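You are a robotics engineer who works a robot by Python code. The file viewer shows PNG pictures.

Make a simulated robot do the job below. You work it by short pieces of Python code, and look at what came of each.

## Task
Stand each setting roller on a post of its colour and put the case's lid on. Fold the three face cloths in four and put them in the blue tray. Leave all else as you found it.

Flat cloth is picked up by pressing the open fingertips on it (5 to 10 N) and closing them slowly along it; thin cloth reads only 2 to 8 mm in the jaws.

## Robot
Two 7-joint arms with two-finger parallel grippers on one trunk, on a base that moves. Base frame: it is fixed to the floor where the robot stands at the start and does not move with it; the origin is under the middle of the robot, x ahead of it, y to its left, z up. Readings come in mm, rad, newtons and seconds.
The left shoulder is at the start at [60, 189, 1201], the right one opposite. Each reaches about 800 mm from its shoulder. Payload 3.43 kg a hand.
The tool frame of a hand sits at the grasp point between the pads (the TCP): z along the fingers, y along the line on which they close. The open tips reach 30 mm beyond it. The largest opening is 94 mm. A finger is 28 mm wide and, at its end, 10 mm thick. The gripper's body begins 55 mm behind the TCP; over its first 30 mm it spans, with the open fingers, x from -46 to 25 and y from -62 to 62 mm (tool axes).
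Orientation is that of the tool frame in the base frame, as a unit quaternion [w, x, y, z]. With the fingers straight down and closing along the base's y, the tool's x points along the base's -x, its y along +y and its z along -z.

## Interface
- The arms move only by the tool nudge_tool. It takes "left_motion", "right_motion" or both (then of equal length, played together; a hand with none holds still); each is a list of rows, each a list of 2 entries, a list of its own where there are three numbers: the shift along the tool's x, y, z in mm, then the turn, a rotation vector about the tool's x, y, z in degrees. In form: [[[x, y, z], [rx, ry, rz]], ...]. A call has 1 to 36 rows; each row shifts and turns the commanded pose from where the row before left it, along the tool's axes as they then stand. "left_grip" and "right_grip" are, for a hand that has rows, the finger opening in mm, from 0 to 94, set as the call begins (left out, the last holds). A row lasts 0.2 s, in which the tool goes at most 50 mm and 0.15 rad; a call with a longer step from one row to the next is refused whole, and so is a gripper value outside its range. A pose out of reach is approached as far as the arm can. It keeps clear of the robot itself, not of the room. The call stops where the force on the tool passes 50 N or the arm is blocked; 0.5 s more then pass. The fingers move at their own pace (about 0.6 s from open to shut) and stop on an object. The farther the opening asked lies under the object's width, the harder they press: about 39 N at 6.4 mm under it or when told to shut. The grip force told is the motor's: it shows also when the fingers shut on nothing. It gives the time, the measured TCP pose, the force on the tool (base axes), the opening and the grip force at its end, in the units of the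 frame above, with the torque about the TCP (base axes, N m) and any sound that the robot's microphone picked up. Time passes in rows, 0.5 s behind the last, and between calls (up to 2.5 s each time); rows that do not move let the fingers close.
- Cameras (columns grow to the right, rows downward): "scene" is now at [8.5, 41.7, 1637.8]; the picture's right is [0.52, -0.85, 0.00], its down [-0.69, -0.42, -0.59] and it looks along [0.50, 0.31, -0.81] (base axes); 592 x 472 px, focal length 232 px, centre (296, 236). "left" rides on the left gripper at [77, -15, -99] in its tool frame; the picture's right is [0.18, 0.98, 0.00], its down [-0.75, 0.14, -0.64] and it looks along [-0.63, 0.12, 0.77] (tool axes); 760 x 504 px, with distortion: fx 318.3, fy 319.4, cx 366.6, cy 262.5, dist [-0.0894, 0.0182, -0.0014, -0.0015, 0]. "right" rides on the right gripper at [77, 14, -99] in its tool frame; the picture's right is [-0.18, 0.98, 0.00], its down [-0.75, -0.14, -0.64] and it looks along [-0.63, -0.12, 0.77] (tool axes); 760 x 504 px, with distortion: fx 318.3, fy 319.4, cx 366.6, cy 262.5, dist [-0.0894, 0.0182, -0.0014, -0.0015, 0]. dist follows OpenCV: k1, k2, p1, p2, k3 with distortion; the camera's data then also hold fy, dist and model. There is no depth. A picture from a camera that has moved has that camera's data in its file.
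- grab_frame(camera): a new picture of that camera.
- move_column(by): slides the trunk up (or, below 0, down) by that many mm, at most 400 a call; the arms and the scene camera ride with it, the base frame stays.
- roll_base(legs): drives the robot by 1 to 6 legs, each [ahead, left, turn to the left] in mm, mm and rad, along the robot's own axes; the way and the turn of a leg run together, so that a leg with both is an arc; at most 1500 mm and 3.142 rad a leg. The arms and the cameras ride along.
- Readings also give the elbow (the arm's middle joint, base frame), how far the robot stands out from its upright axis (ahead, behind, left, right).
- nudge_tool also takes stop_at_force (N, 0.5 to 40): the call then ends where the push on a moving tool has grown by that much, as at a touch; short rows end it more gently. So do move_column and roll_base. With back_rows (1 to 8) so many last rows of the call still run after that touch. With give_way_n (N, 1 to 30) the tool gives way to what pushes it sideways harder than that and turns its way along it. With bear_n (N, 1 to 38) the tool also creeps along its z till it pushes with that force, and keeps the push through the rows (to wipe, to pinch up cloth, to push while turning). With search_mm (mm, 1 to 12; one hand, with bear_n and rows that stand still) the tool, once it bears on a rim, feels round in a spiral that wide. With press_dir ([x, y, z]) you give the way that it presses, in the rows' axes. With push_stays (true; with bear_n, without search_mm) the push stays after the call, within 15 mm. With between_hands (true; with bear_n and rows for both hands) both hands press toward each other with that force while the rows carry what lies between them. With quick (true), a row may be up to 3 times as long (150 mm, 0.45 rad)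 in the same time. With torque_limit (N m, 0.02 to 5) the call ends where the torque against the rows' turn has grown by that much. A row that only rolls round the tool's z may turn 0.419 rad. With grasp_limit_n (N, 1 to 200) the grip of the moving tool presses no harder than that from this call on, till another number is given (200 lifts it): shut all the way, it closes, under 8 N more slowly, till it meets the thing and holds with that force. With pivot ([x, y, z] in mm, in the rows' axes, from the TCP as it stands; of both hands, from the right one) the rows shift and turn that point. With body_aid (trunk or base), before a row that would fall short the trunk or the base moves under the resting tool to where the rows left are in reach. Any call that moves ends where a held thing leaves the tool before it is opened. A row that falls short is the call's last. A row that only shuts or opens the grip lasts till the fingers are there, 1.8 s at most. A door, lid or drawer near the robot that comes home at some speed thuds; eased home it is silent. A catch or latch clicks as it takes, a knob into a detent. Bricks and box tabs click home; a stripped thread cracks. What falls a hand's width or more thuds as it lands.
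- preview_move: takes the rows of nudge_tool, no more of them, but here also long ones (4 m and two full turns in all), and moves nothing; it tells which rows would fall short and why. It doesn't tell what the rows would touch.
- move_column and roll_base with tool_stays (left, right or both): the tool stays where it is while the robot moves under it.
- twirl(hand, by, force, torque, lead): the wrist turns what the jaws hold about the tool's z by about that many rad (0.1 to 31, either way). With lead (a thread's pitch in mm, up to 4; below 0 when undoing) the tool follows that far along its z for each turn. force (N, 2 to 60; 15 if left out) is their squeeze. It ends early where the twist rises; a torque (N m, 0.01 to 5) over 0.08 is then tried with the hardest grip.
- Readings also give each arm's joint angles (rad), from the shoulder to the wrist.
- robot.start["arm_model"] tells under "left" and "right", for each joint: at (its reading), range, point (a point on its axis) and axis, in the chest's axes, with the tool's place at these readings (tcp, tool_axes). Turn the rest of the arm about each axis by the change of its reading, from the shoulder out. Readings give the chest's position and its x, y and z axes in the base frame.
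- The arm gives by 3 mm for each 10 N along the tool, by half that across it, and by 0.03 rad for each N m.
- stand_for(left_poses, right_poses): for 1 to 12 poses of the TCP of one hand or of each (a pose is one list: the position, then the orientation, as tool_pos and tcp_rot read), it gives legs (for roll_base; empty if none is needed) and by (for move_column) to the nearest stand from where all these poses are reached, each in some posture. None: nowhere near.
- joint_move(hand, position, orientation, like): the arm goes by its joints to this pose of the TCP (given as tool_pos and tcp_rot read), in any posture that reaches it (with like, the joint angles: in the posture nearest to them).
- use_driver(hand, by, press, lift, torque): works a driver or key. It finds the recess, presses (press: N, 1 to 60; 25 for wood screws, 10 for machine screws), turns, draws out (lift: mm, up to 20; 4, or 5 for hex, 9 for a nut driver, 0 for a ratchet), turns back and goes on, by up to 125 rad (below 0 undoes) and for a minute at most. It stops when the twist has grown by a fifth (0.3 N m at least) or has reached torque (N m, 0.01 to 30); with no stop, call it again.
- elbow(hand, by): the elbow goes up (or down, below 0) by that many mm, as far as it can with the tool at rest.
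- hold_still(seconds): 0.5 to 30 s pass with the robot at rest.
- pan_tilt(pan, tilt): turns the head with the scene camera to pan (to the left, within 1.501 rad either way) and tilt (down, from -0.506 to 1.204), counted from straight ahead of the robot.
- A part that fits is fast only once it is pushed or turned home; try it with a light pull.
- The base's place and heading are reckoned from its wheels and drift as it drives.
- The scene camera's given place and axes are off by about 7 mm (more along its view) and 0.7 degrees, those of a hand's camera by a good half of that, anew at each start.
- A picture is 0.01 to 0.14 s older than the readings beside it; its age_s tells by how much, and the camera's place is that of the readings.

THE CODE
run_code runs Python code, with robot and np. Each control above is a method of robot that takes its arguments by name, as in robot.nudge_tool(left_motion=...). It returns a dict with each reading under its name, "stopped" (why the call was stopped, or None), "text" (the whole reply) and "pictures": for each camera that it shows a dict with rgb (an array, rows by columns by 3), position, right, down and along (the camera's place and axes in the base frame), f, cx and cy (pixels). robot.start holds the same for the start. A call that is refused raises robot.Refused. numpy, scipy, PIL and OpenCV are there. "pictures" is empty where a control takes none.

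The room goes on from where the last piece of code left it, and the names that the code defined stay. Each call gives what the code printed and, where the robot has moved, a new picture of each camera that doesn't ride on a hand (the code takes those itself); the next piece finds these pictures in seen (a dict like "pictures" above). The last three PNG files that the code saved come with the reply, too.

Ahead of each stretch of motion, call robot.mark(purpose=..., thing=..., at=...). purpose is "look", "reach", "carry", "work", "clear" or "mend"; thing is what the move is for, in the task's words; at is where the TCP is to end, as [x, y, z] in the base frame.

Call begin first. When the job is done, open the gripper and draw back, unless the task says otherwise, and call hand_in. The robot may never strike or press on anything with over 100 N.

Request:
begin()

```text
The code runs in /workdir/runs/start0.
t: 0.0
left_tool_pos: [330.4, 249.3, 962.3]
left_tcp_rot: [-0.005, -0.004, 1.0, -0.001]
left_wrist_force: [0.0, 0.0, 0.0]
left_moment: [0.0, 0.0, 0.0]
left_gripper_width: 94.0
left_grip_force: 0.1
left_joint angles: [0.218, 0.333, 0.525, 2.103, 0.002, 0.185, -0.215]
left_elbow: [250.1, 231.0, 1427.9]
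right_tool_pos: [283.6, -32.9, 973.7]
right_tcp_rot: [0.002, -0.004, 1.0, 0.001]
right_wrist_force: [0.0, 0.0, 0.0]
right_moment: [0.0, 0.0, 0.0]
right_gripper_width: 94.0
right_grip_force: 0.0
right_joint angles: [-0.611, 0.344, 0.429, 2.194, -0.005, 0.171, 0.607]
right_elbow: [215.1, -80.2, 1440.0]
trunk travel left (down, up): [-773.0, 217.0]
robot x, y, heading: [3.6, -1.2, -0.001]
stands out: [380.0, 230.0, 310.0, 280.0]
chest position: [1.2, 0.8, 1200.7]
chest axes: [[1.0, 0.0, -0.0012], [0.0, 1.0, -0.0007], [0.0012, 0.0007, 1.0]]
head pan, tilt: [0.546, 0.942]
at 0 s; pictures: scene
```

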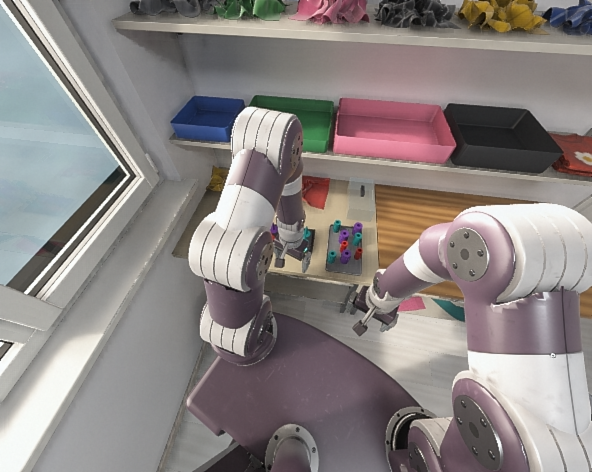

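```python
from PIL import Image
import cv2, json
print(robot.start.keys())
print(robot.start['arm_model'])
def save(p,name,scale=1,crop=None):
    im=Image.fromarray(np.asarray(p['rgb']).astype(np.uint8))
    if crop: im=im.crop(crop)
    if scale!=1: im=im.resize((int(im.width*scale),int(im.height*scale)),Image.LANCZOS)
    im.save(name)
P={}
for c in ['scene','left','right']:
    r=robot.grab_frame(camera=c)
    P[c]=r['pictures'][c]
    print(c,{k:v for k,v in P[c].items() if k!='rgb'})
save(P['scene'],'s.png',2.5)
save(P['left'],'l.png',2)
save(P['right'],'r.png',2)
```

```text
dict_keys(['stopped', 'text', 't', 'left_tool_pos', 'left_tcp_rot', 'left_wrist_force', 'left_moment', 'left_gripper_width', 'left_grip_force', 'left_joint angles', 'left_elbow', 'right_tool_pos', 'right_tcp_rot', 'right_wrist_force', 'right_moment', 'right_gripper_width', 'right_grip_force', 'right_joint angles', 'right_elbow', 'trunk travel left (down, up)', 'robot x, y, heading', 'stands out', 'chest position', 'chest axes', 'head pan, tilt', 'pictures', 'arm_model'])
{'left': {'at': [0.21869, 0.33423, 0.52587, 2.10277, 0.00209, 0.1857, -0.21398], 'range': [[-2.25147, 2.25147], [-0.31416, 2.70526], [-0.45379, 1.65806], [0.03491, 2.56563], [-2.86234, 2.86234], [-2.00713, 0.95993], [-3.00197, 3.00197]], 'point': [[58.7, 188.1, -99.4], [58.6, 188.0, 0.6], [109.3, 199.2, 150.6], [248.7, 230.1, 228.1], [297.2, 240.9, 149.2], [329.3, 248.2, -31.8], [328.9, 248.1, -101.8]], 'axis': [[-0.0012, -0.0007, 1.0], [-0.217, 0.9762, 0.0004], [-0.217, 0.9762, 0.0004], [-0.217, 0.9762, 0.0004], [-0.1747, -0.0393, 0.9838], [-0.219, 0.9757, 0.0001], [0.0056, 0.0012, 1.0]], 'slides': [False, False, False, False, False, False, False], 'tcp': [328.1, 247.9, -236.8], 'tool_axes': [[-1.0, -0.0068, 0.0056], [-0.0068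, 1.0, -0.0012], [-0.0056, -0.0012, -1.0]]}, 'right': {'at': [-0.60999, 0.344, 0.42953, 2.19318, -0.00524, 0.17052, 0.60668], 'range': [[-2.25147, 2.25147], [-0.31416, 2.70526], [-0.45379, 1.65806], [0.03491, 2.56563], [-2.86234, 2.86234], [-2.00713, 0.95993], [-3.00197, 3.00197]], 'point': [[58.7, -189.6, -99.7], [58.6, -189.7, 0.3], [102.3, -159.1, 149.9], [213.5, -81.4, 239.4], [253.9, -53.2, 160.3], [280.3, -34.7, -20.8], [280.7, -34.5, -90.8]], 'axis': [[0.0012, 0.0007, -1.0], [-0.5729, 0.8196, -0.0001], [-0.5729, 0.8196, -0.0001], [-0.5729, 0.8196, -0.0001], [0.1437, 0.1003, -0.9845], [-0.5771, 0.8167, -0.001], [0.0052, 0.0025, -1.0]], 'slides': [False, False, False, False, False, False, False], 'tcp': [281.4, -34.2, -225.8], 'tool_axes': [[-0.9999, -0.0086, -0.0052], [-0.0086, 1.0, 0.0024], [0.0052, 0.0025, -1.0]]}}
scene {'position': array([   8.5,   41.7, 1637.8]), 'right': array([ 0.5199, -0.8542,  0.    ]), 'down': array([-0.6913, -0.4207, -0.5874]), 'along': array([ 0.5018,  0.3054, -0.8093]), 'f': 232.4, 'cx': 296.0, 'cy': 236.0, 'age_s': 0.036}
left {'position': array([ 255.6,  233.7, 1062.4]), 'right': array([-0.1897,  0.9818, -0.001 ]), 'down': array([0.7579, 0.1471, 0.6356]), 'along': array([ 0.6242,  0.1199, -0.772 ]), 'f': 318.3, 'cx': 366.6, 'cy': 262.5, 'fy': 319.4, 'dist': array([-0.0894,  0.0182, -0.0014, -0.0015,  0.    ]), 'model': 'radial', 'age_s': 0.026}
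right {'position': array([ 205.6,  -19.8, 1073.9]), 'right': array([0.1764, 0.9844, 0.0017]), 'down': array([ 0.7528, -0.136 ,  0.6441]), 'along': array([ 0.6342, -0.1123, -0.765 ]), 'f': 318.3, 'cx': 366.6, 'cy': 262.5, 'fy': 319.4, 'dist': array([-0.0894,  0.0182, -0.0014, -0.0015,  0.    ]), 'model': 'radial', 'age_s': 0.046}
at 0 s; pictures: s.png, l.png, r.png
```

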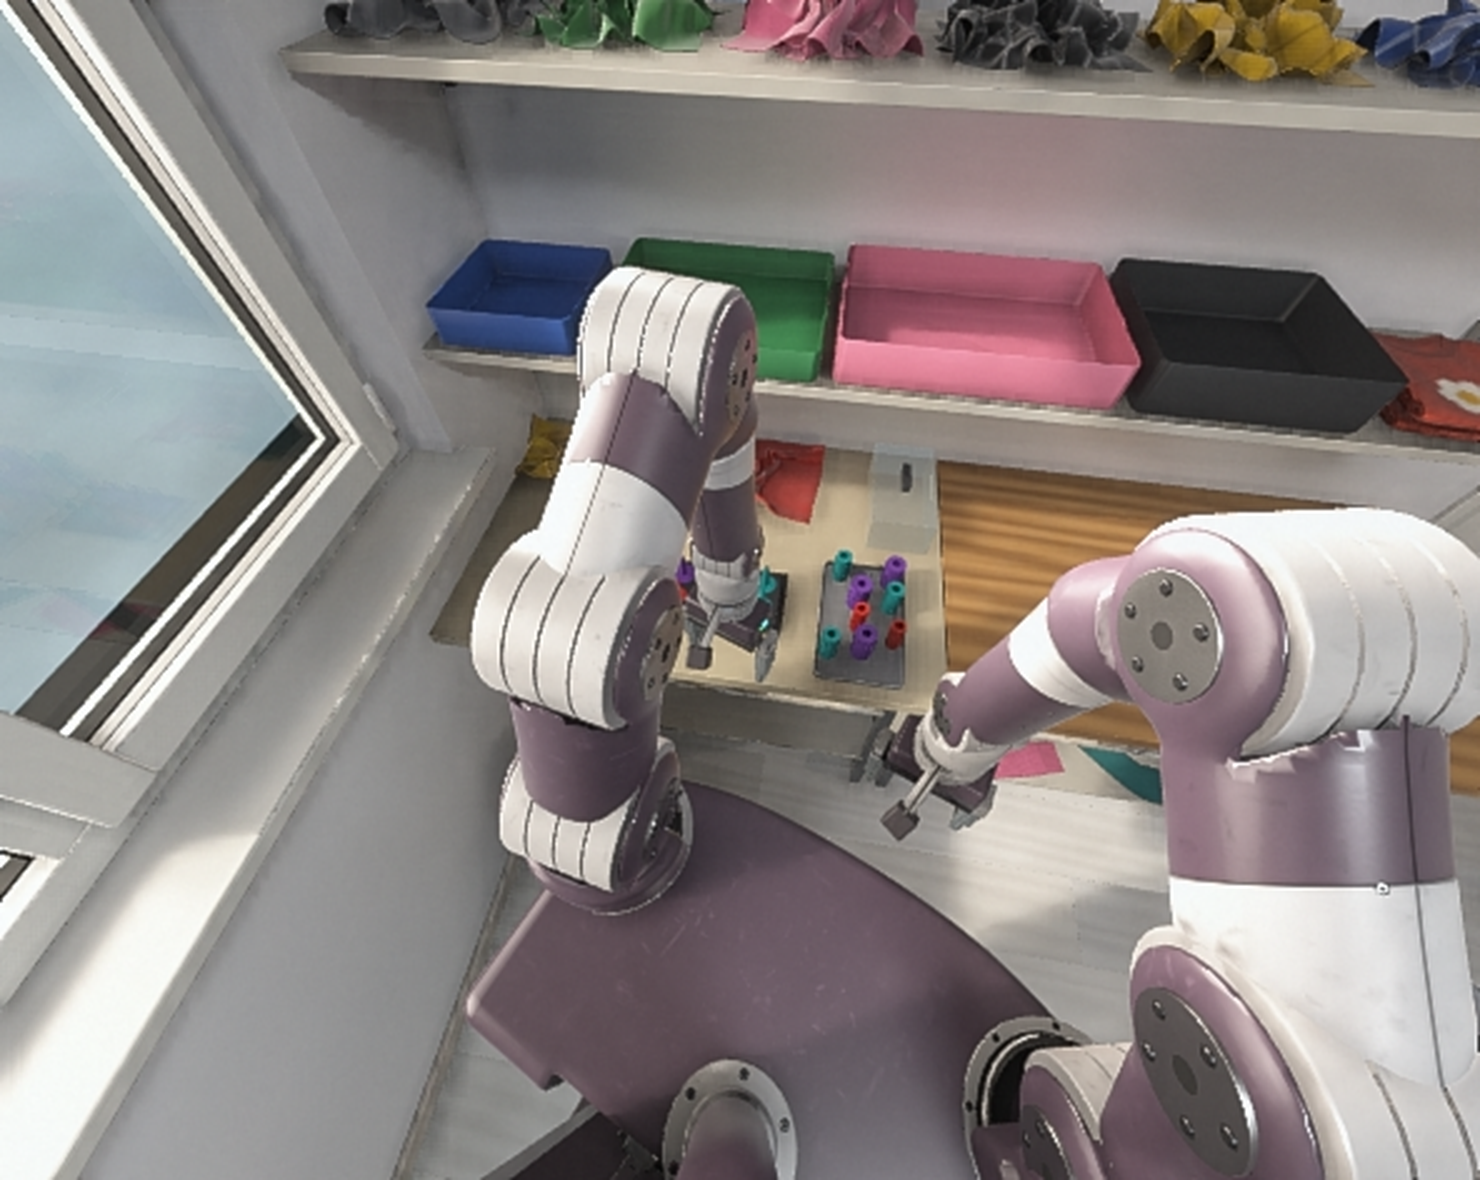

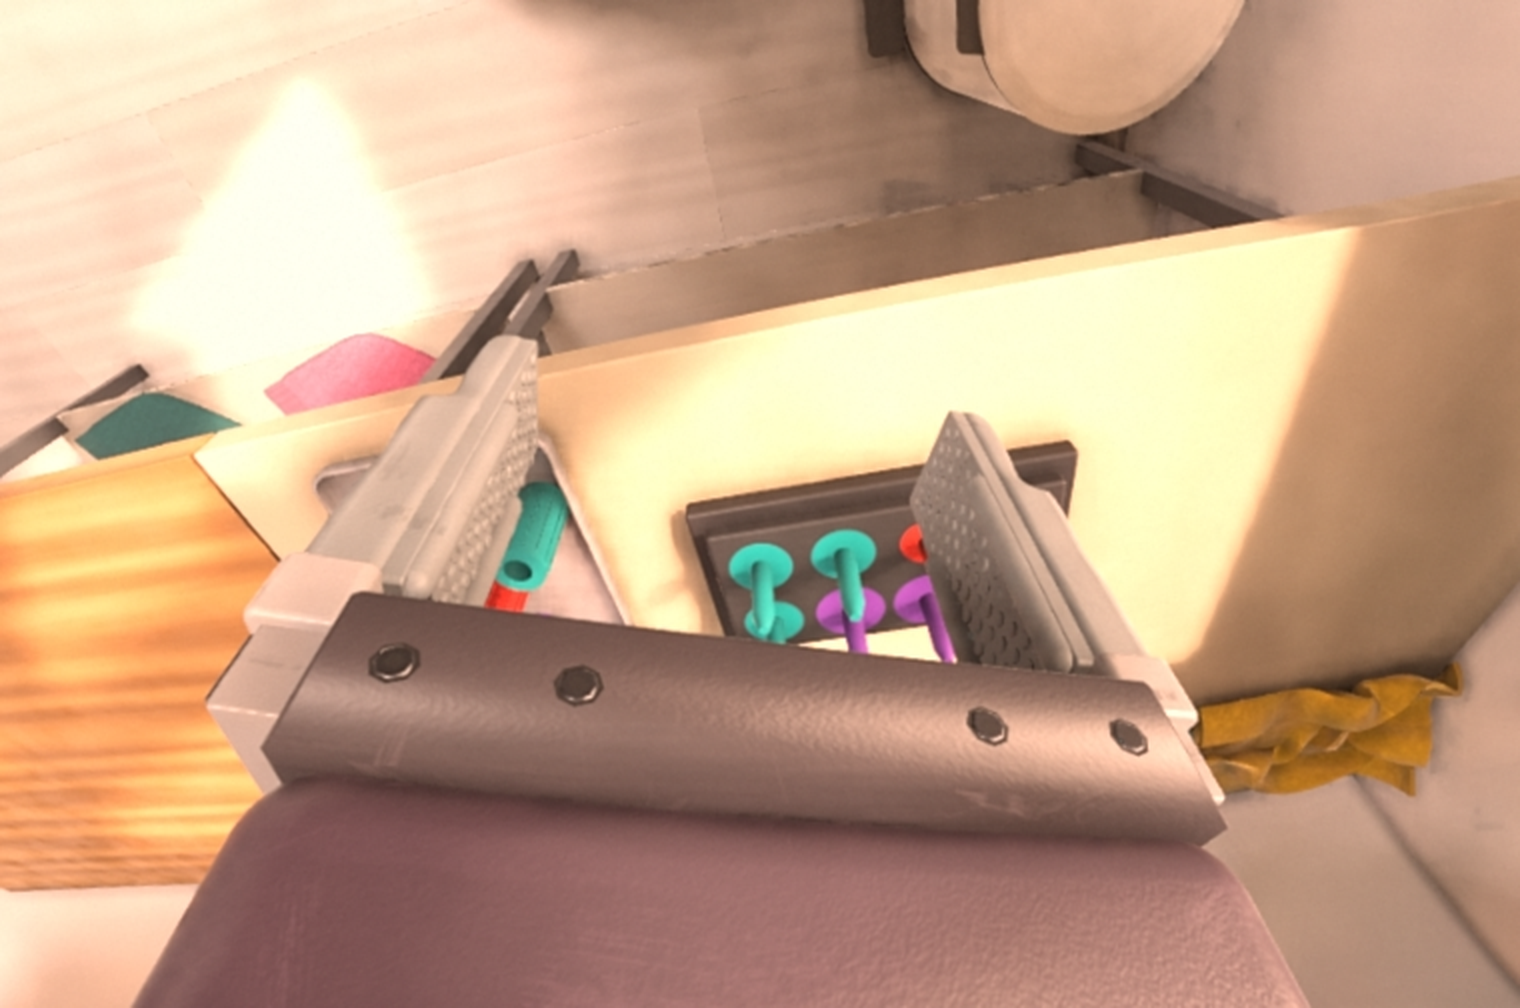

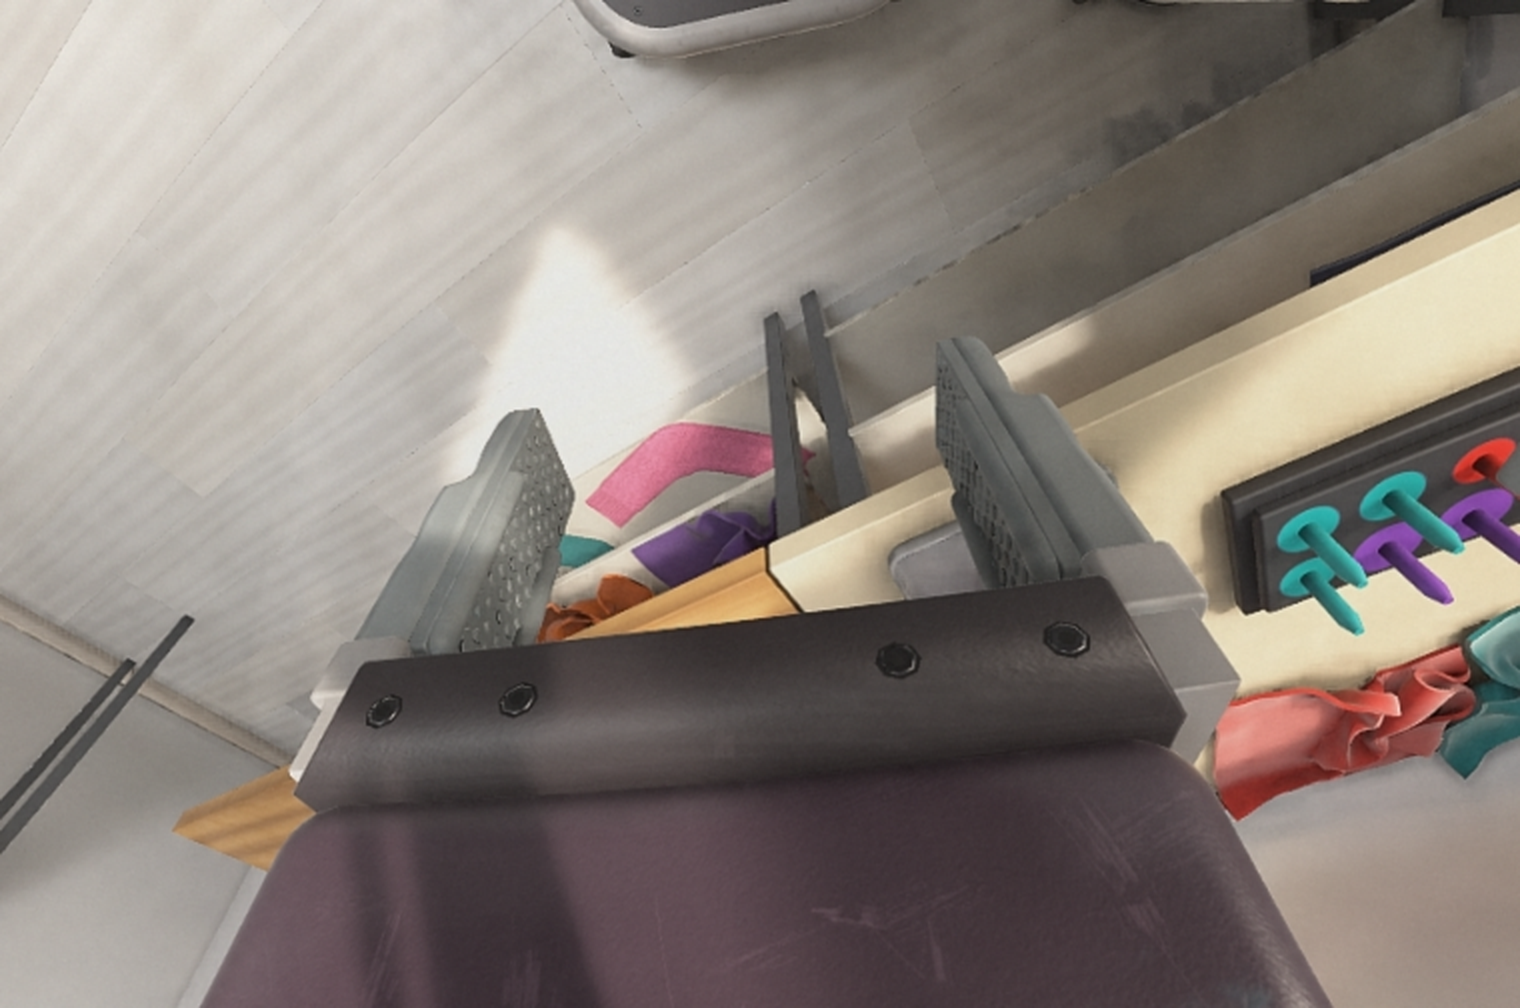

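```python
from scipy.spatial.transform import Rotation as Rot
def ray(p,u,v):
    if 'dist' in p and p['dist'] is not None:
        K=np.array([[p['f'],0,p['cx']],[0,p['fy'],p['cy']],[0,0,1.]])
        x,y=cv2.undistortPointsIter(np.array([[[u,v]]],float),K,np.array(p['dist'],float),None,None,(cv2.TERM_CRITERIA_COUNT|cv2.TERM_CRITERIA_EPS,50,1e-9))[0,0]
    else:
        x=(u-p['cx'])/p['f']; y=(v-p['cy'])/p['f']
    d=x*np.array(p['right'])+y*np.array(p['down'])+np.array(p['along'])
    return np.array(p['position'],float),d/np.linalg.norm(d)
def onz(p,u,v,z):
    o,d=ray(p,u,v); return o+d*(z-o[2])/d[2]
def proj(p,X):
    X=np.atleast_2d(np.array(X,float))-np.array(p['position'])
    x=X@np.array(p['right']); y=X@np.array(p['down']); z=X@np.array(p['along'])
    x=x/z;y=y/z
    if 'dist' in p and p['dist'] is not None:
        k1,k2,p1,p2,k3=p['dist']; r2=x*x+y*y; k=1+k1*r2+k2*r2*r2+k3*r2**3
        xd=x*k+2*p1*x*y+p2*(r2+2*x*x); yd=y*k+p1*(r2+2*y*y)+2*p2*x*y
        return np.stack([p['f']*xd+p['cx'],p['fy']*yd+p['cy']],1)
    return np.stack([p['f']*x+p['cx'],p['f']*y+p['cy']],1)
def tri(obs):
    A=np.zeros((3,3));b=np.zeros(3);L=[]
    for p,u,v in obs:
        o,d=ray(p,u,v);M=np.eye(3)-np.outer(d,d);A+=M;b+=M@o;L.append((M,o))
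    X=np.linalg.solve(A,b)
    return X.round(1),[round(float(np.linalg.norm(M@(X-o))),1) for M,o in L]
np.set_printoptions(suppress=True,precision=1,linewidth=150)
S,L,R_=P['scene'],P['left'],P['right']
print('junction',tri([(L,195/2,456/2),(R_,768/2,572/2)]))
print('case corner',tri([(L,690/2,505/2),(R_,1226/2,490/2)]))
print('teal post1 base',tri([(L,761/2,567/2),(R_,1309/2,530/2)]))
print('teal post2 base',tri([(L,843/2,553/2),(R_,1393/2,498/2)]))
print('teal post1 tip',tri([(L,763/2,635/2),(R_,1362/2,585/2)]))
print('teal post2 tip',tri([(L,855/2,620/2),(R_,1458/2,550/2)]))
save(S,'s.png',7,(190,150,400,320))
```

```text
junction (array([515. , -50. , 755.1]), [1.0, 1.0])
case corner (array([488.9, 251.9, 763.6]), [1.5, 1.5])
teal post1 base (array([509.2, 298.6, 788. ]), [2.6, 2.6])
teal post2 base (array([488.6, 342.5, 789.9]), [3.3, 3.3])
teal post1 tip (array([512.5, 299.3, 836. ]), [1.1, 1.1])
teal post2 tip (array([491.8, 344.5, 836.6]), [1.7, 1.7])
at 0 s; pictures: s.png
```

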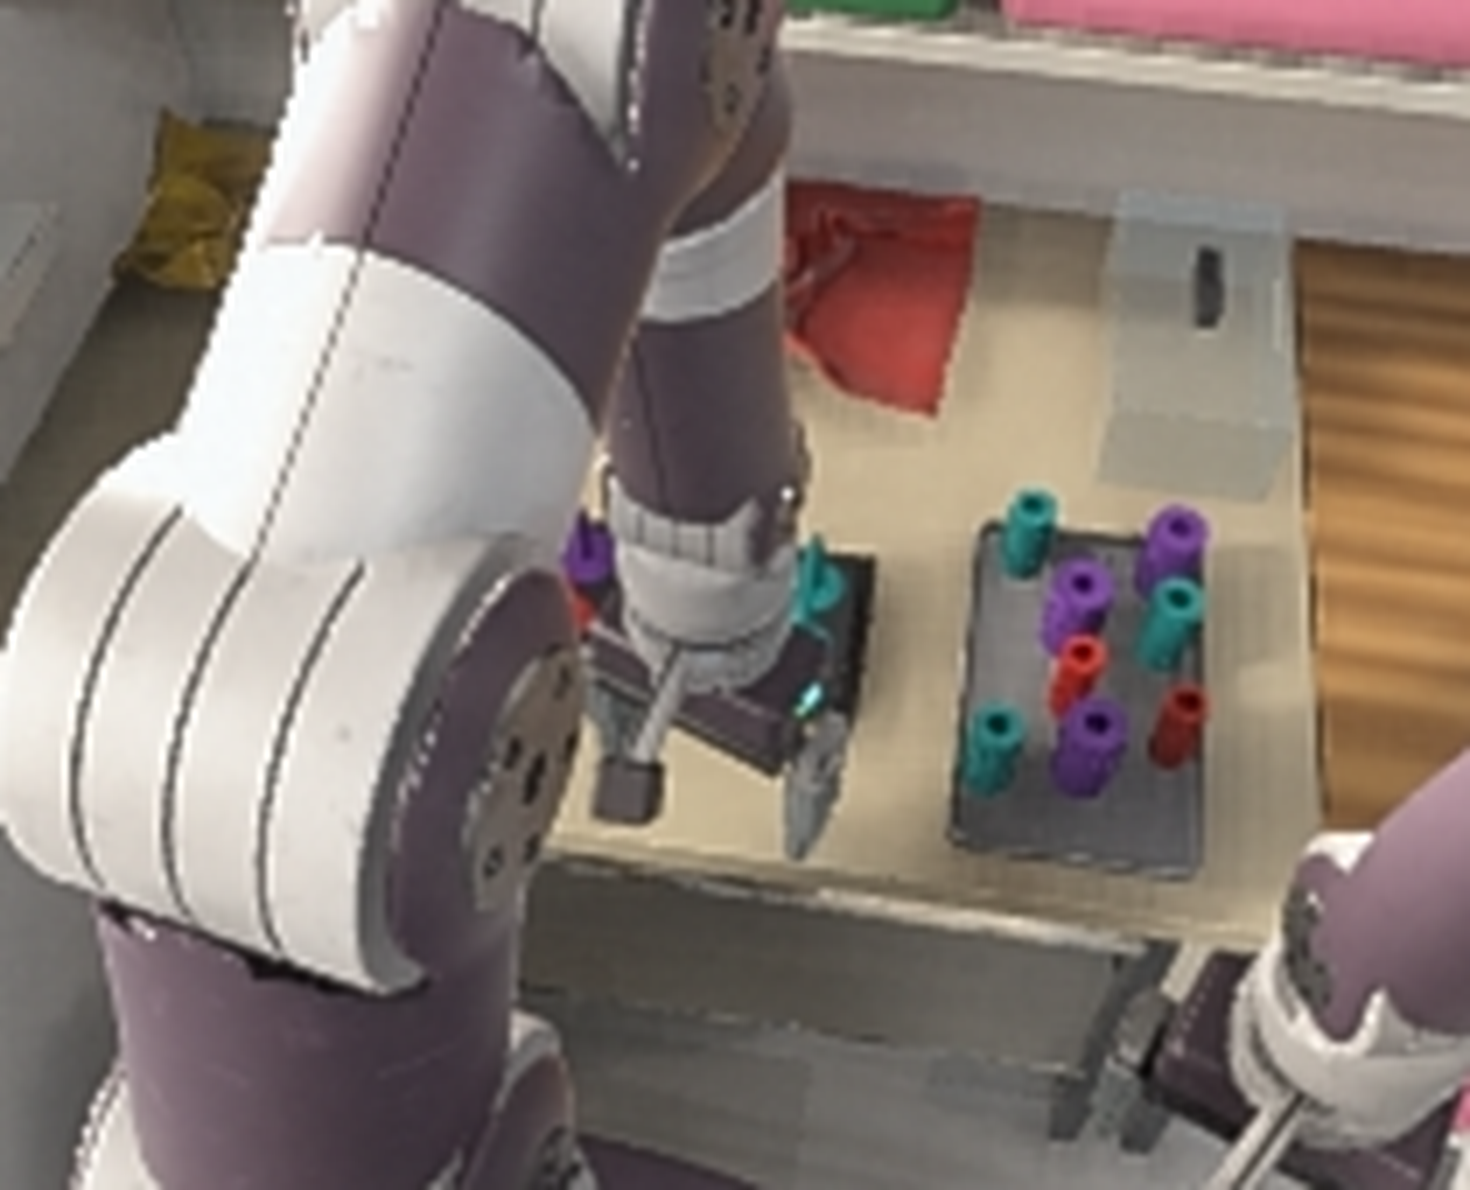

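```python
for nm,uv in dict(edge1=(190+560/7,150+840/7),edge2=(190+1270/7,150+935/7),back1=(190+980/7,150+205/7),back2=(190+1295/7,150+240/7),jn=(190+1320/7,150+830/7),leftfront=(431/2.5,637/2.5),backR=(1350/2.5,505/2.5),frontR=(1479/2.5,795/2.5)).items():
    print(nm,onz(S,*uv,755))
for uv in [(195,456),(540,372),(1519,197),(1455,660),(1519,590),(0,485)]:
    print('L',uv,onz(L,uv[0]/2,uv[1]/2,755))
for uv in [(768,572),(1519,215),(1240,818),(1467,778),(175,830)]:
    print('R',uv,onz(R_,uv[0]/2,uv[1]/2,755))
```

```text
edge1 [346.2 376.4 755. ]
edge2 [510.9 -13.3 755. ]
back1 [998.2 417.  755. ]
back2 [1091.3  183.   755. ]
jn [592.3 -14.8 755. ]
leftfront [183.  789.4 755. ]
backR [1410.5 -605.   755. ]
frontR [ 806.7 -765.5  755. ]
L (195, 456) [513.8 -49.4 755. ]
L (540, 372) [421.3 161.6 755. ]
L (1519, 197) [235.2 612.6 755. ]
L (1455, 660) [534.6 924.9 755. ]
L (1519, 590) [453.3 894.1 755. ]
L (0, 485) [ 563.4 -194.9  755. ]
R (768, 572) [516.4 -50.2 755. ]
R (1519, 215) [340.8 362.4 755. ]
R (1240, 818) [1040.4  461.2  755. ]
R (1467, 778) [1011.8  721.6  755. ]
R (175, 830) [ 839.3 -845.3  755. ]
at 0 s; pictures: none, as the robot has not moved
```

```python
TH=0.393
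U=np.array([np.cos(TH),np.sin(TH),0]);V=np.array([-np.sin(TH),np.cos(TH),0]);Z=np.array([0,0,1.])
def T2B(u,v,z): return u*U+v*V+z*Z
def B2T(X): X=np.array(X,float); return np.array([X@U,X@V,X[2]])
def topdown(p,z,ur,vr,s=1.0,grid=50,name=None):
    us=np.arange(ur[1],ur[0],-1/s); vs=np.arange(vr[1],vr[0],-1/s)
    VV,UU=np.meshgrid(vs,us)
    X=UU.reshape(-1,1)*U+VV.reshape(-1,1)*V+z*Z
    px=proj(p,X); dep=(X-np.array(p['position']))@np.array(p['along'])
    d=(X-np.array(p['position'])); d/=np.linalg.norm(d,axis=1)[:,None]
    px[(d@np.array(p['along']))<0.45]=-100
    im=cv2.remap(np.asarray(p['rgb']).astype(np.uint8),px[:,0].reshape(UU.shape).astype(np.float32),px[:,1].reshape(UU.shape).astype(np.float32),cv2.INTER_CUBIC)
    im=np.ascontiguousarray(im)
    if grid:
        ov=im.copy()
        for u in range(int(np.ceil(ur[0]/grid))*grid,int(ur[1])+1,grid):
            y=int(round((ur[1]-u)*s)); cv2.line(ov,(0,y),(im.shape[1],y),(255,255,255),1); cv2.putText(im,str(u),(2,y-2),0,0.45,(255,0,0),1);cv2.putText(ov,str(u),(2,y-2),0,0.45,(255,0,0),1)
        for v in range(int(np.ceil(vr[0]/grid))*grid,int(vr[1])+1,grid):
            x=int(round((vr[1]-v)*s)); cv2.line(ov,(x,0),(x,im.shape[0]),(255,255,255),1); cv2.putText(im,str(v),(x+2,14),0,0.45,(255,0,0),1);cv2.putText(ov,str(v),(x+2,14),0,0.45,(255,0,0),1)
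        im=cv2.addWeighted(im,0.7,ov,0.3,0)
    if name: Image.fromarray(im).save(name)
    return im
topdown(S,755,(300,1150),(-500,800),1.1,100,'s.png')
topdown(L,755,(300,1150),(-500,800),1.1,100,'l.png')
topdown(R_,755,(300,1150),(-500,800),1.1,100,'r.png');
```

```text
at 0 s; pictures: s.png, l.png, r.png
```

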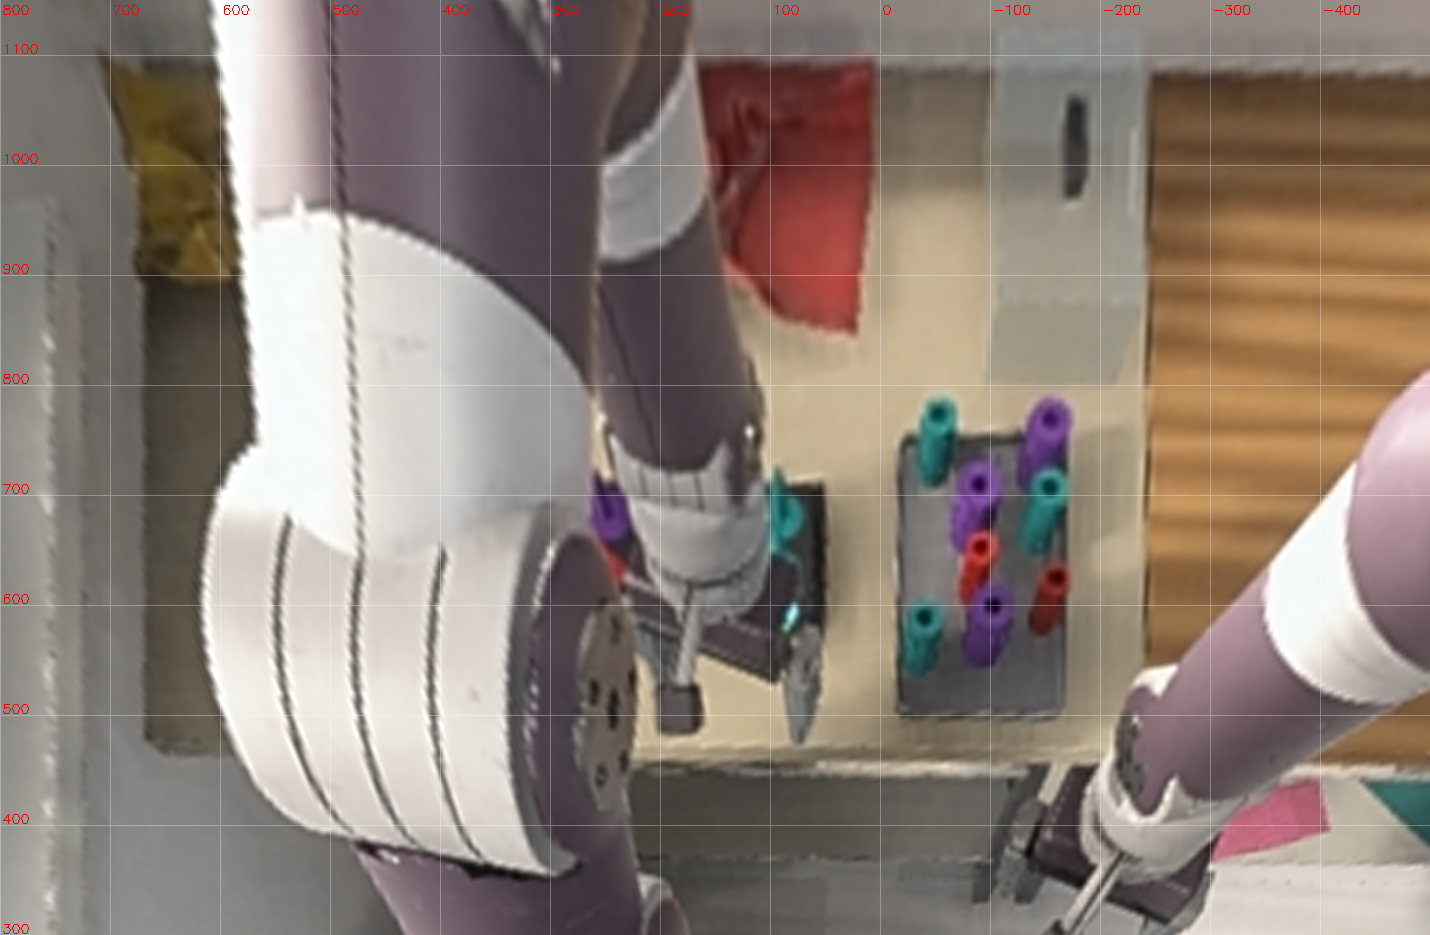

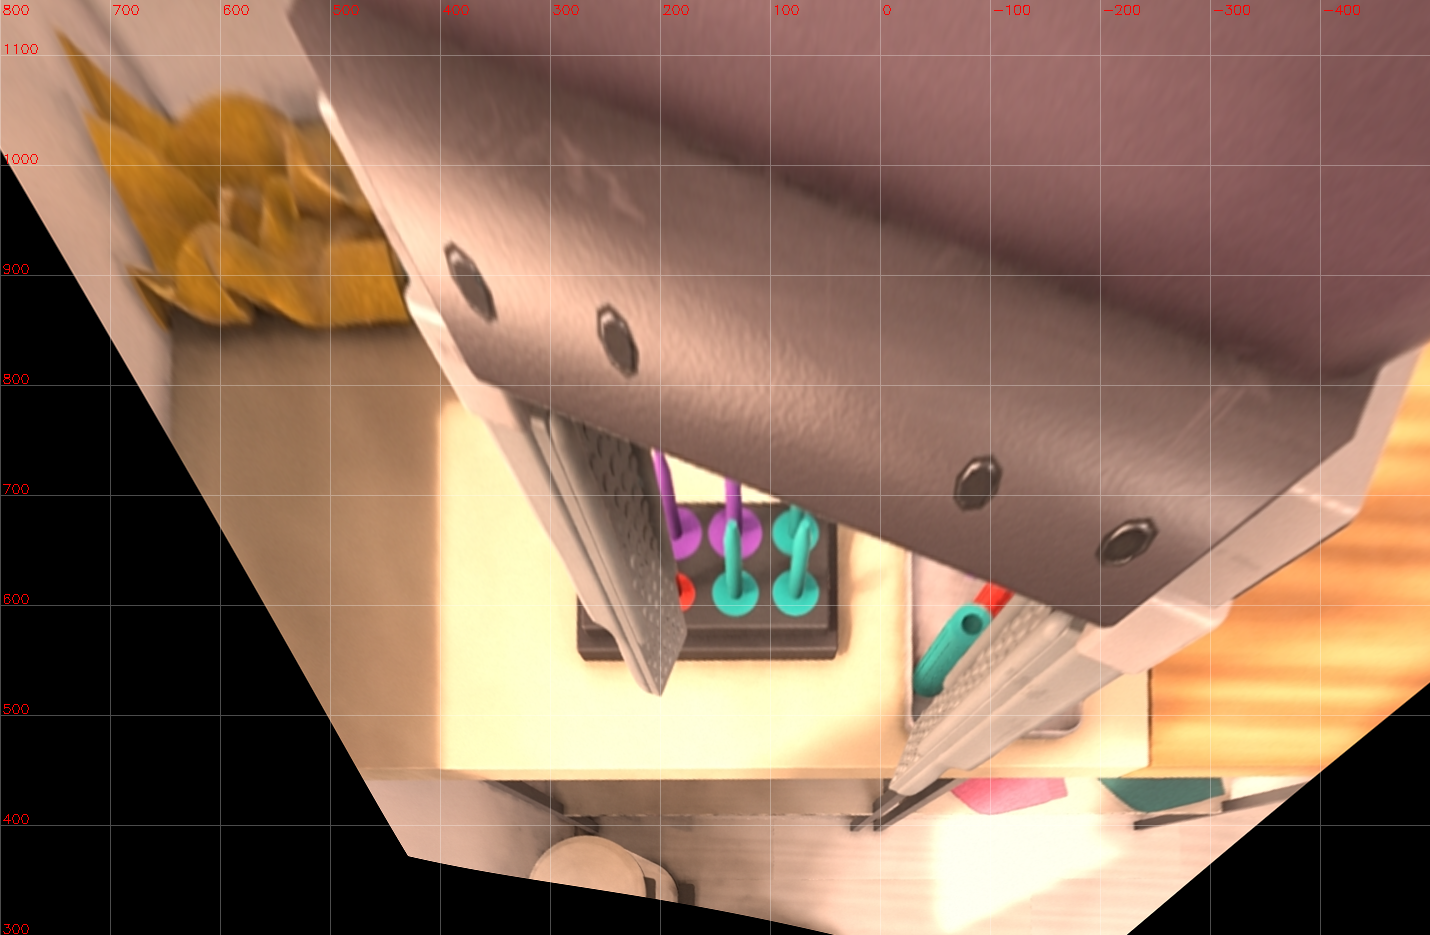

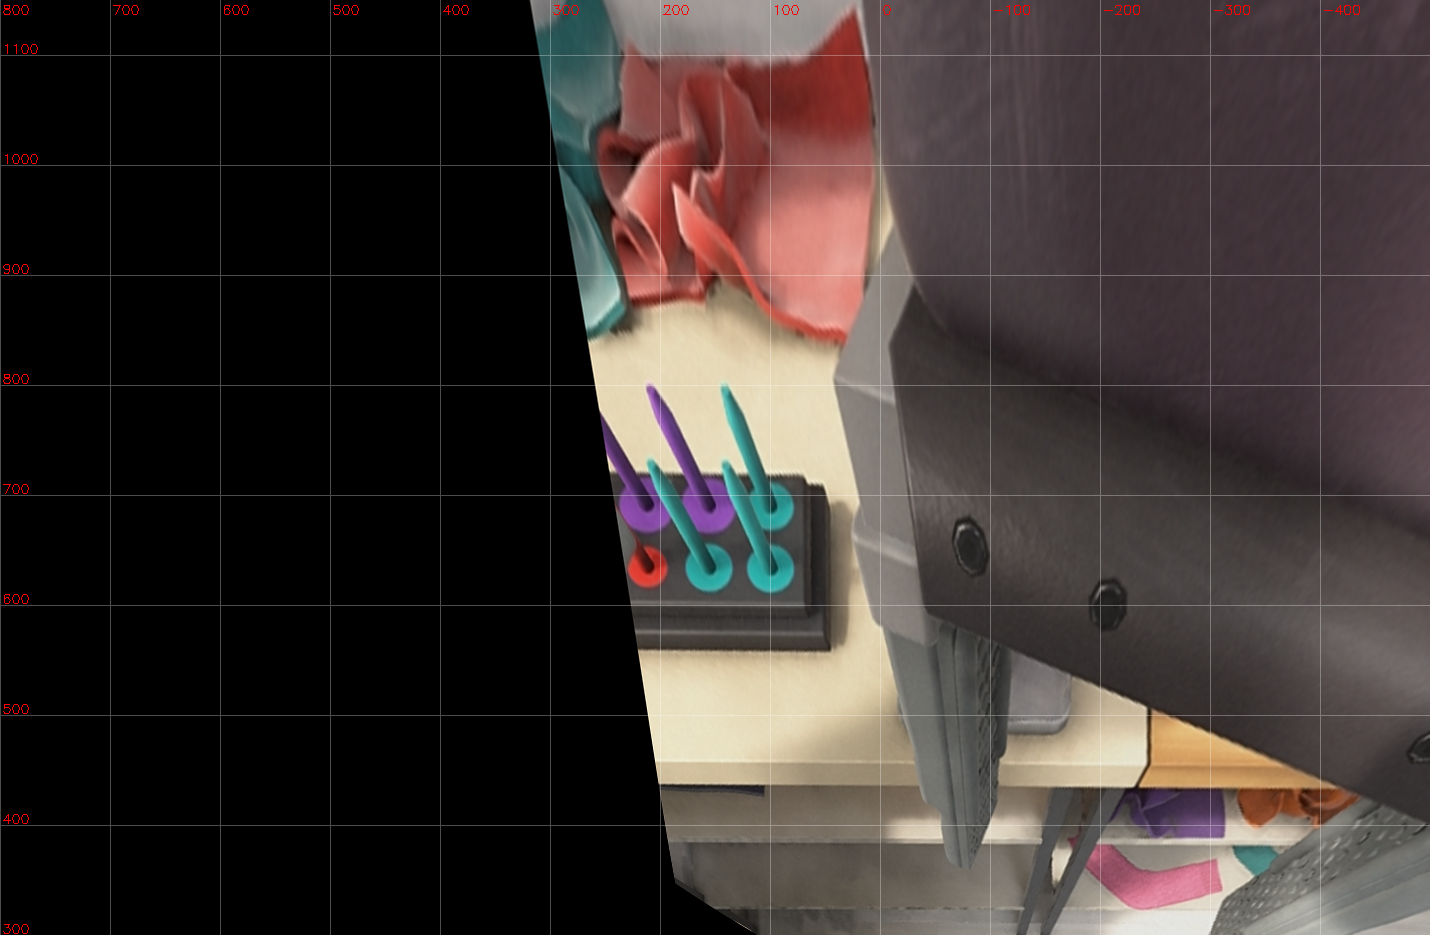

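```python
def onplane(p,uu,vv,n,c):
    o,d=ray(p,uu,vv); return o+d*(c-o@n)/(d@n)
for nm,uv in dict(lowshelfFL=(425,347),topshelfFL=(280,50),topshelfBL=(445,85)).items():
    for c in (640,660,690): print(nm,c,B2T(onplane(S,uv[0]/2.5,uv[1]/2.5,V,c)))
print('top shelf back',B2T(onplane(S,445/2.5,85/2.5,U,1080)))
for z in (1000,1050,1100,1150):
    print(z,'shelf front',B2T(onz(S,425/2.5,347/2.5,z)),B2T(onz(S,1479/2.5,447/2.5,z)))
for nm,uv in dict(bl=(487,240),br=(610,248),fl=(428,305),fr=(580,318)).items():
    print(nm,[B2T(onz(S,uv[0]/2.5,uv[1]/2.5,z)) for z in (1100,1150,1200)])
print('bin', [B2T(onz(L,1110/2,20/2,z)) for z in (250,300,350)], B2T(onz(L,940/2,80/2,0)),B2T(onz(L,880/2,50/2,20)))
print('legs',B2T(onz(L,570/2,255/2,0)),B2T(onz(L,1080/2,150/2,0)),B2T(onz(R_,810/2,295/2,0)))
print('base', [onz(R_,x/2,y/2,z) for z in (100,200) for x,y in [(575,0),(640,55),(880,10)]])
```

```text
lowshelfFL 640 [ 766.4  640.  1134.7]
lowshelfFL 660 [ 790.9  660.  1118.1]
lowshelfFL 690 [ 827.8  690.  1093.1]
topshelfFL 640 [ 760.3  640.  1476.5]
topshelfFL 660 [ 784.6  660.  1471.2]
topshelfFL 690 [ 821.1  690.  1463.2]
topshelfBL 640 [1059.6  640.  1379.5]
topshelfBL 660 [1093.8  660.  1370.9]
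topshelfBL 690 [1145.2  690.  1358.1]
top shelf back [1080.   651.9 1374.4]
1000 shelf front [ 965.3  802.  1000. ] [  956.6 -1055.2  1000. ]
1050 shelf front [ 891.5  741.9 1050. ] [ 883.4 -969.7 1050. ]
1100 shelf front [ 817.7  681.7 1100. ] [ 810.3 -884.2 1100. ]
1150 shelf front [ 743.8  621.6 1150. ] [ 737.2 -798.7 1150. ]
bl [array([1199.4,  737.7, 1100. ]), array([1090.1,  672.4, 1150. ]), array([ 980.8,  607.1, 1200. ])]
br [array([1203.7,  480.8, 1100. ]), array([1094. ,  439.3, 1150. ]), array([ 984.3,  397.9, 1200. ])]
fl [array([ 942.8,  738.4, 1100. ]), array([ 857.4,  673. , 1150. ]), array([ 771.9,  607.7, 1200. ])]
fr [array([ 942.5,  458.1, 1100. ]), array([ 857.1,  418.8, 1150. ]), array([ 771.7,  379.5, 1200. ])]
bin [array([390. , 509.6, 250. ]), array([386.1, 485.5, 300. ]), array([382.1, 461.4, 350. ])] [443.7 393.2   0. ] [391.3 308.   20. ]
legs [ 573.9 -204.7    0. ] [571.  603.5   0. ] [ 584.8 -196.8    0. ]
base [array([ 155.5, -205. ,  100. ]), array([ 227. , -141.5,  100. ]), array([231.1, 162.4, 100. ]), array([ 160.7, -186. ,  200. ]), array([ 224.8, -129. ,  200. ]), array([228.5, 143.7, 200. ])]
at 0 s; pictures: none, as the robot has not moved
```

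```python
topdown(L,0,(200,800),(0,800),1.5,100,'l.png')
save(L,'l2.png',5,(400,0,680,130))
save(R_,'r.png',3,(260,0,760,220))
print(B2T(onz(R_,1340/2,10/2,0)),B2T(onz(R_,1480/2,10/2,0)),B2T(onz(R_,1120/2,5/2,0)))
```

```text
[616.2 643.6   0. ] [723.1 814.9   0. ] [449.8 368.5   0. ]
at 0 s; pictures: l.png, l2.png, r.png
```

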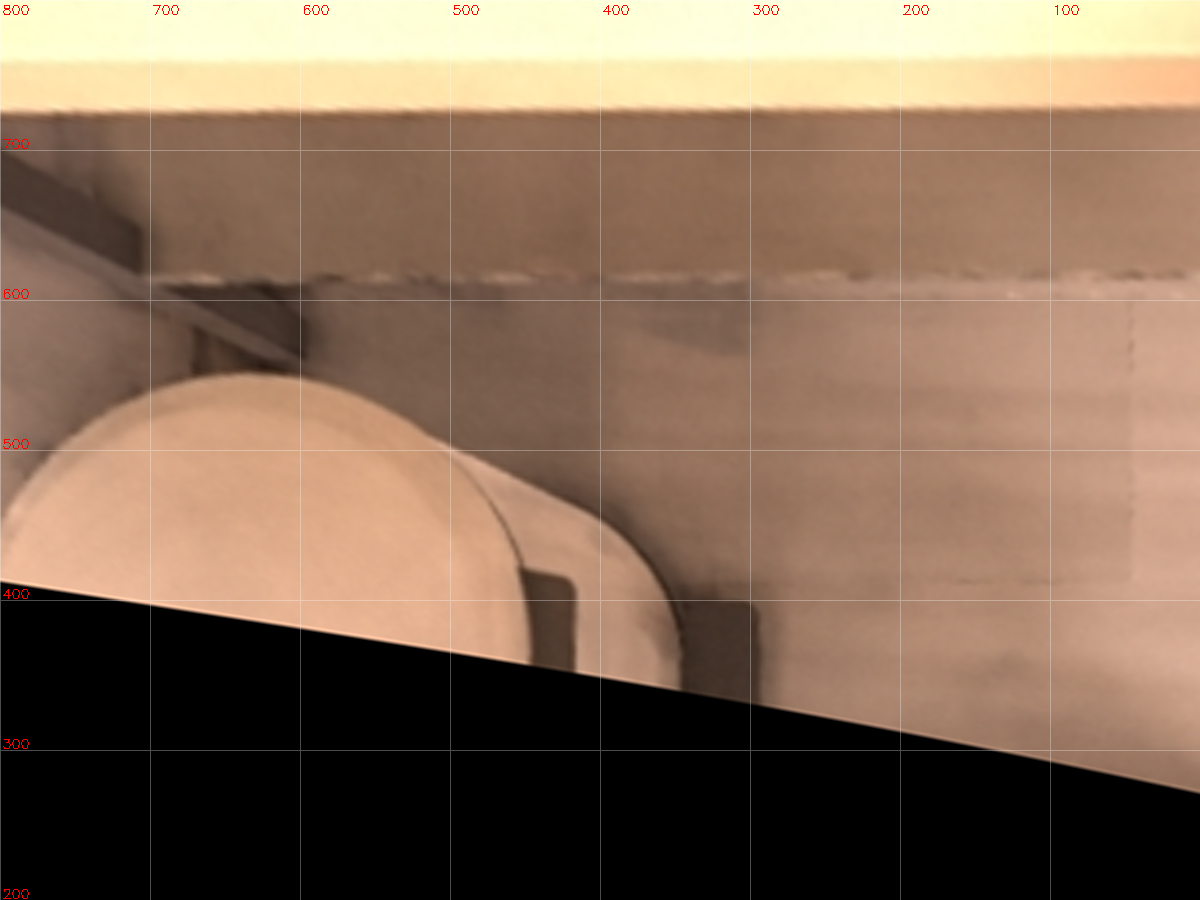

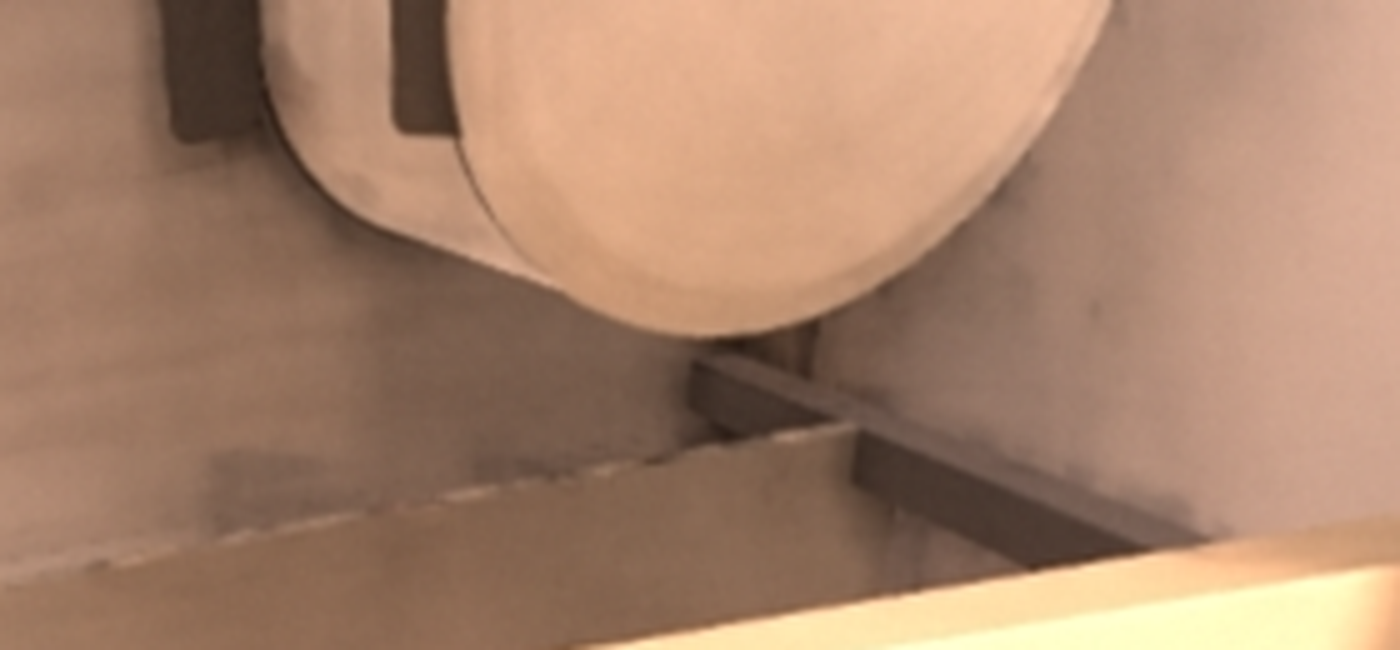

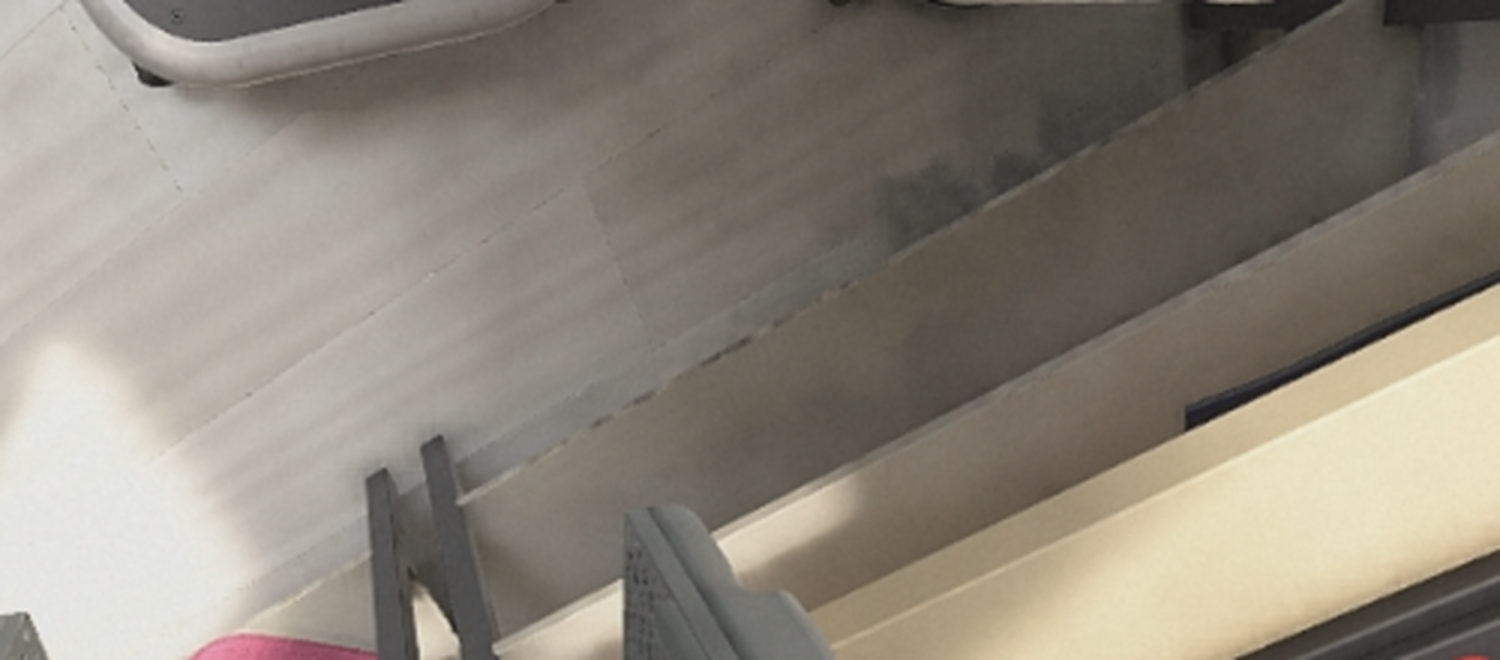

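```python
ST=dict(robot.start)
def upd(r,show=True):
    global ST
    for k,v in r.items():
        if k not in('pictures','text'): ST[k]=v
    if show:
        s='t %.1f stop=%s'%(r['t'],r['stopped'])
        for h in('left','right'):
            s+='\n %s T%s F%s w%.1f g%.1f'%(h,B2T(ST[h+'_tool_pos']),np.array(ST[h+'_wrist_force']),ST[h+'_gripper_width'],ST[h+'_grip_force'])
        print(s)
        ex=[l for l in r['text'].split('\n') if not any(l.startswith(k) for k in('t:','left_','right_','trunk travel','robot x','stands out','chest','head pan'))]
        if ex: print(' |',' | '.join(ex))
    return r
def leg_to(u,v,hd):
    x,y,h=ST['robot x, y, heading']; d=T2B(u,v,0)[:2]-[x,y]; dth=hd-h
    a=-(h+dth/2); c,s=np.cos(a),np.sin(a); k=np.sinc(dth/2/np.pi)
    return [float((c*d[0]-s*d[1])/k),float((s*d[0]+c*d[1])/k),float(dth)]
lg=leg_to(255,15,TH);print(lg)
robot.mark(purpose='reach',thing='setting rollers',at=T2B(535,-17,974).tolist())
r=upd(robot.roll_base(legs=[lg]))
print(r['text'])
robot.mark(purpose='look',thing='setting rollers and case',at=list(ST['right_tool_pos']))
r=upd(robot.pan_tilt(pan=0.0,tilt=0.95))
P1={c:robot.grab_frame(camera=c)['pictures'][c] for c in['scene','left','right']}
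save(P1['scene'],'s.png',2.5);save(P1['left'],'l.png',2);save(P1['right'],'r.png',2)
```

```text
[245.41886830783335, 66.93076932375244, 0.394]
t 2.3 stop=None
 left T[581.8 265.7 962. ] F[ 0.  -0.1 -0.2] w94.0 g0.0
 right T[534.1 -16.2 973.3] F[0.2 0.4 0. ] w94.0 g0.0
t: 2.3
left_tool_pos: [435.7, 468.3, 962.0]
left_tcp_rot: [-0.005, -0.197, 0.98, -0.003]
left_wrist_force: [0.0, -0.1, -0.2]
left_moment: [0.02, 0.0, 0.0]
left_gripper_width: 94.0
left_grip_force: 0.0
left_joint angles: [0.22, 0.335, 0.525, 2.101, 0.005, 0.188, -0.216]
left_elbow: [368.0, 421.0, 1428.0]
right_tool_pos: [499.6, 189.6, 973.3]
right_tcp_rot: [0.0, -0.198, 0.98, 0.0]
right_wrist_force: [0.2, 0.4, 0.0]
right_moment: [-0.04, 0.0, 0.01]
right_gripper_width: 94.0
right_grip_force: 0.0
right_joint angles: [-0.609, 0.346, 0.429, 2.192, -0.003, 0.173, 0.606]
right_elbow: [453.0, 119.0, 1440.0]
trunk travel left (down, up): [-773.0, 217.0]
robot x, y, heading: [224.3, 115.1, 0.387]
stands out: [380.0, 240.0, 310.0, 280.0]
chest position: [225.4, 113.7, 1200.6]
chest axes: [[0.9252, 0.3796, -0.0021], [-0.3796, 0.9252, -0.0011], [0.0016, 0.0018, 1.0]]
head pan, tilt: [0.546, 0.942]
t 3.6 stop=None
 left T[580.9 265.7 962.4] F[ 0.   0.  -0.2] w94.0 g0.1
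 right T[533.3 -16.6 973.5] F[0.1 0.1 0.1] w94.0 g0.0
at 4 s; pictures: scene, s.png, l.png, r.png
```

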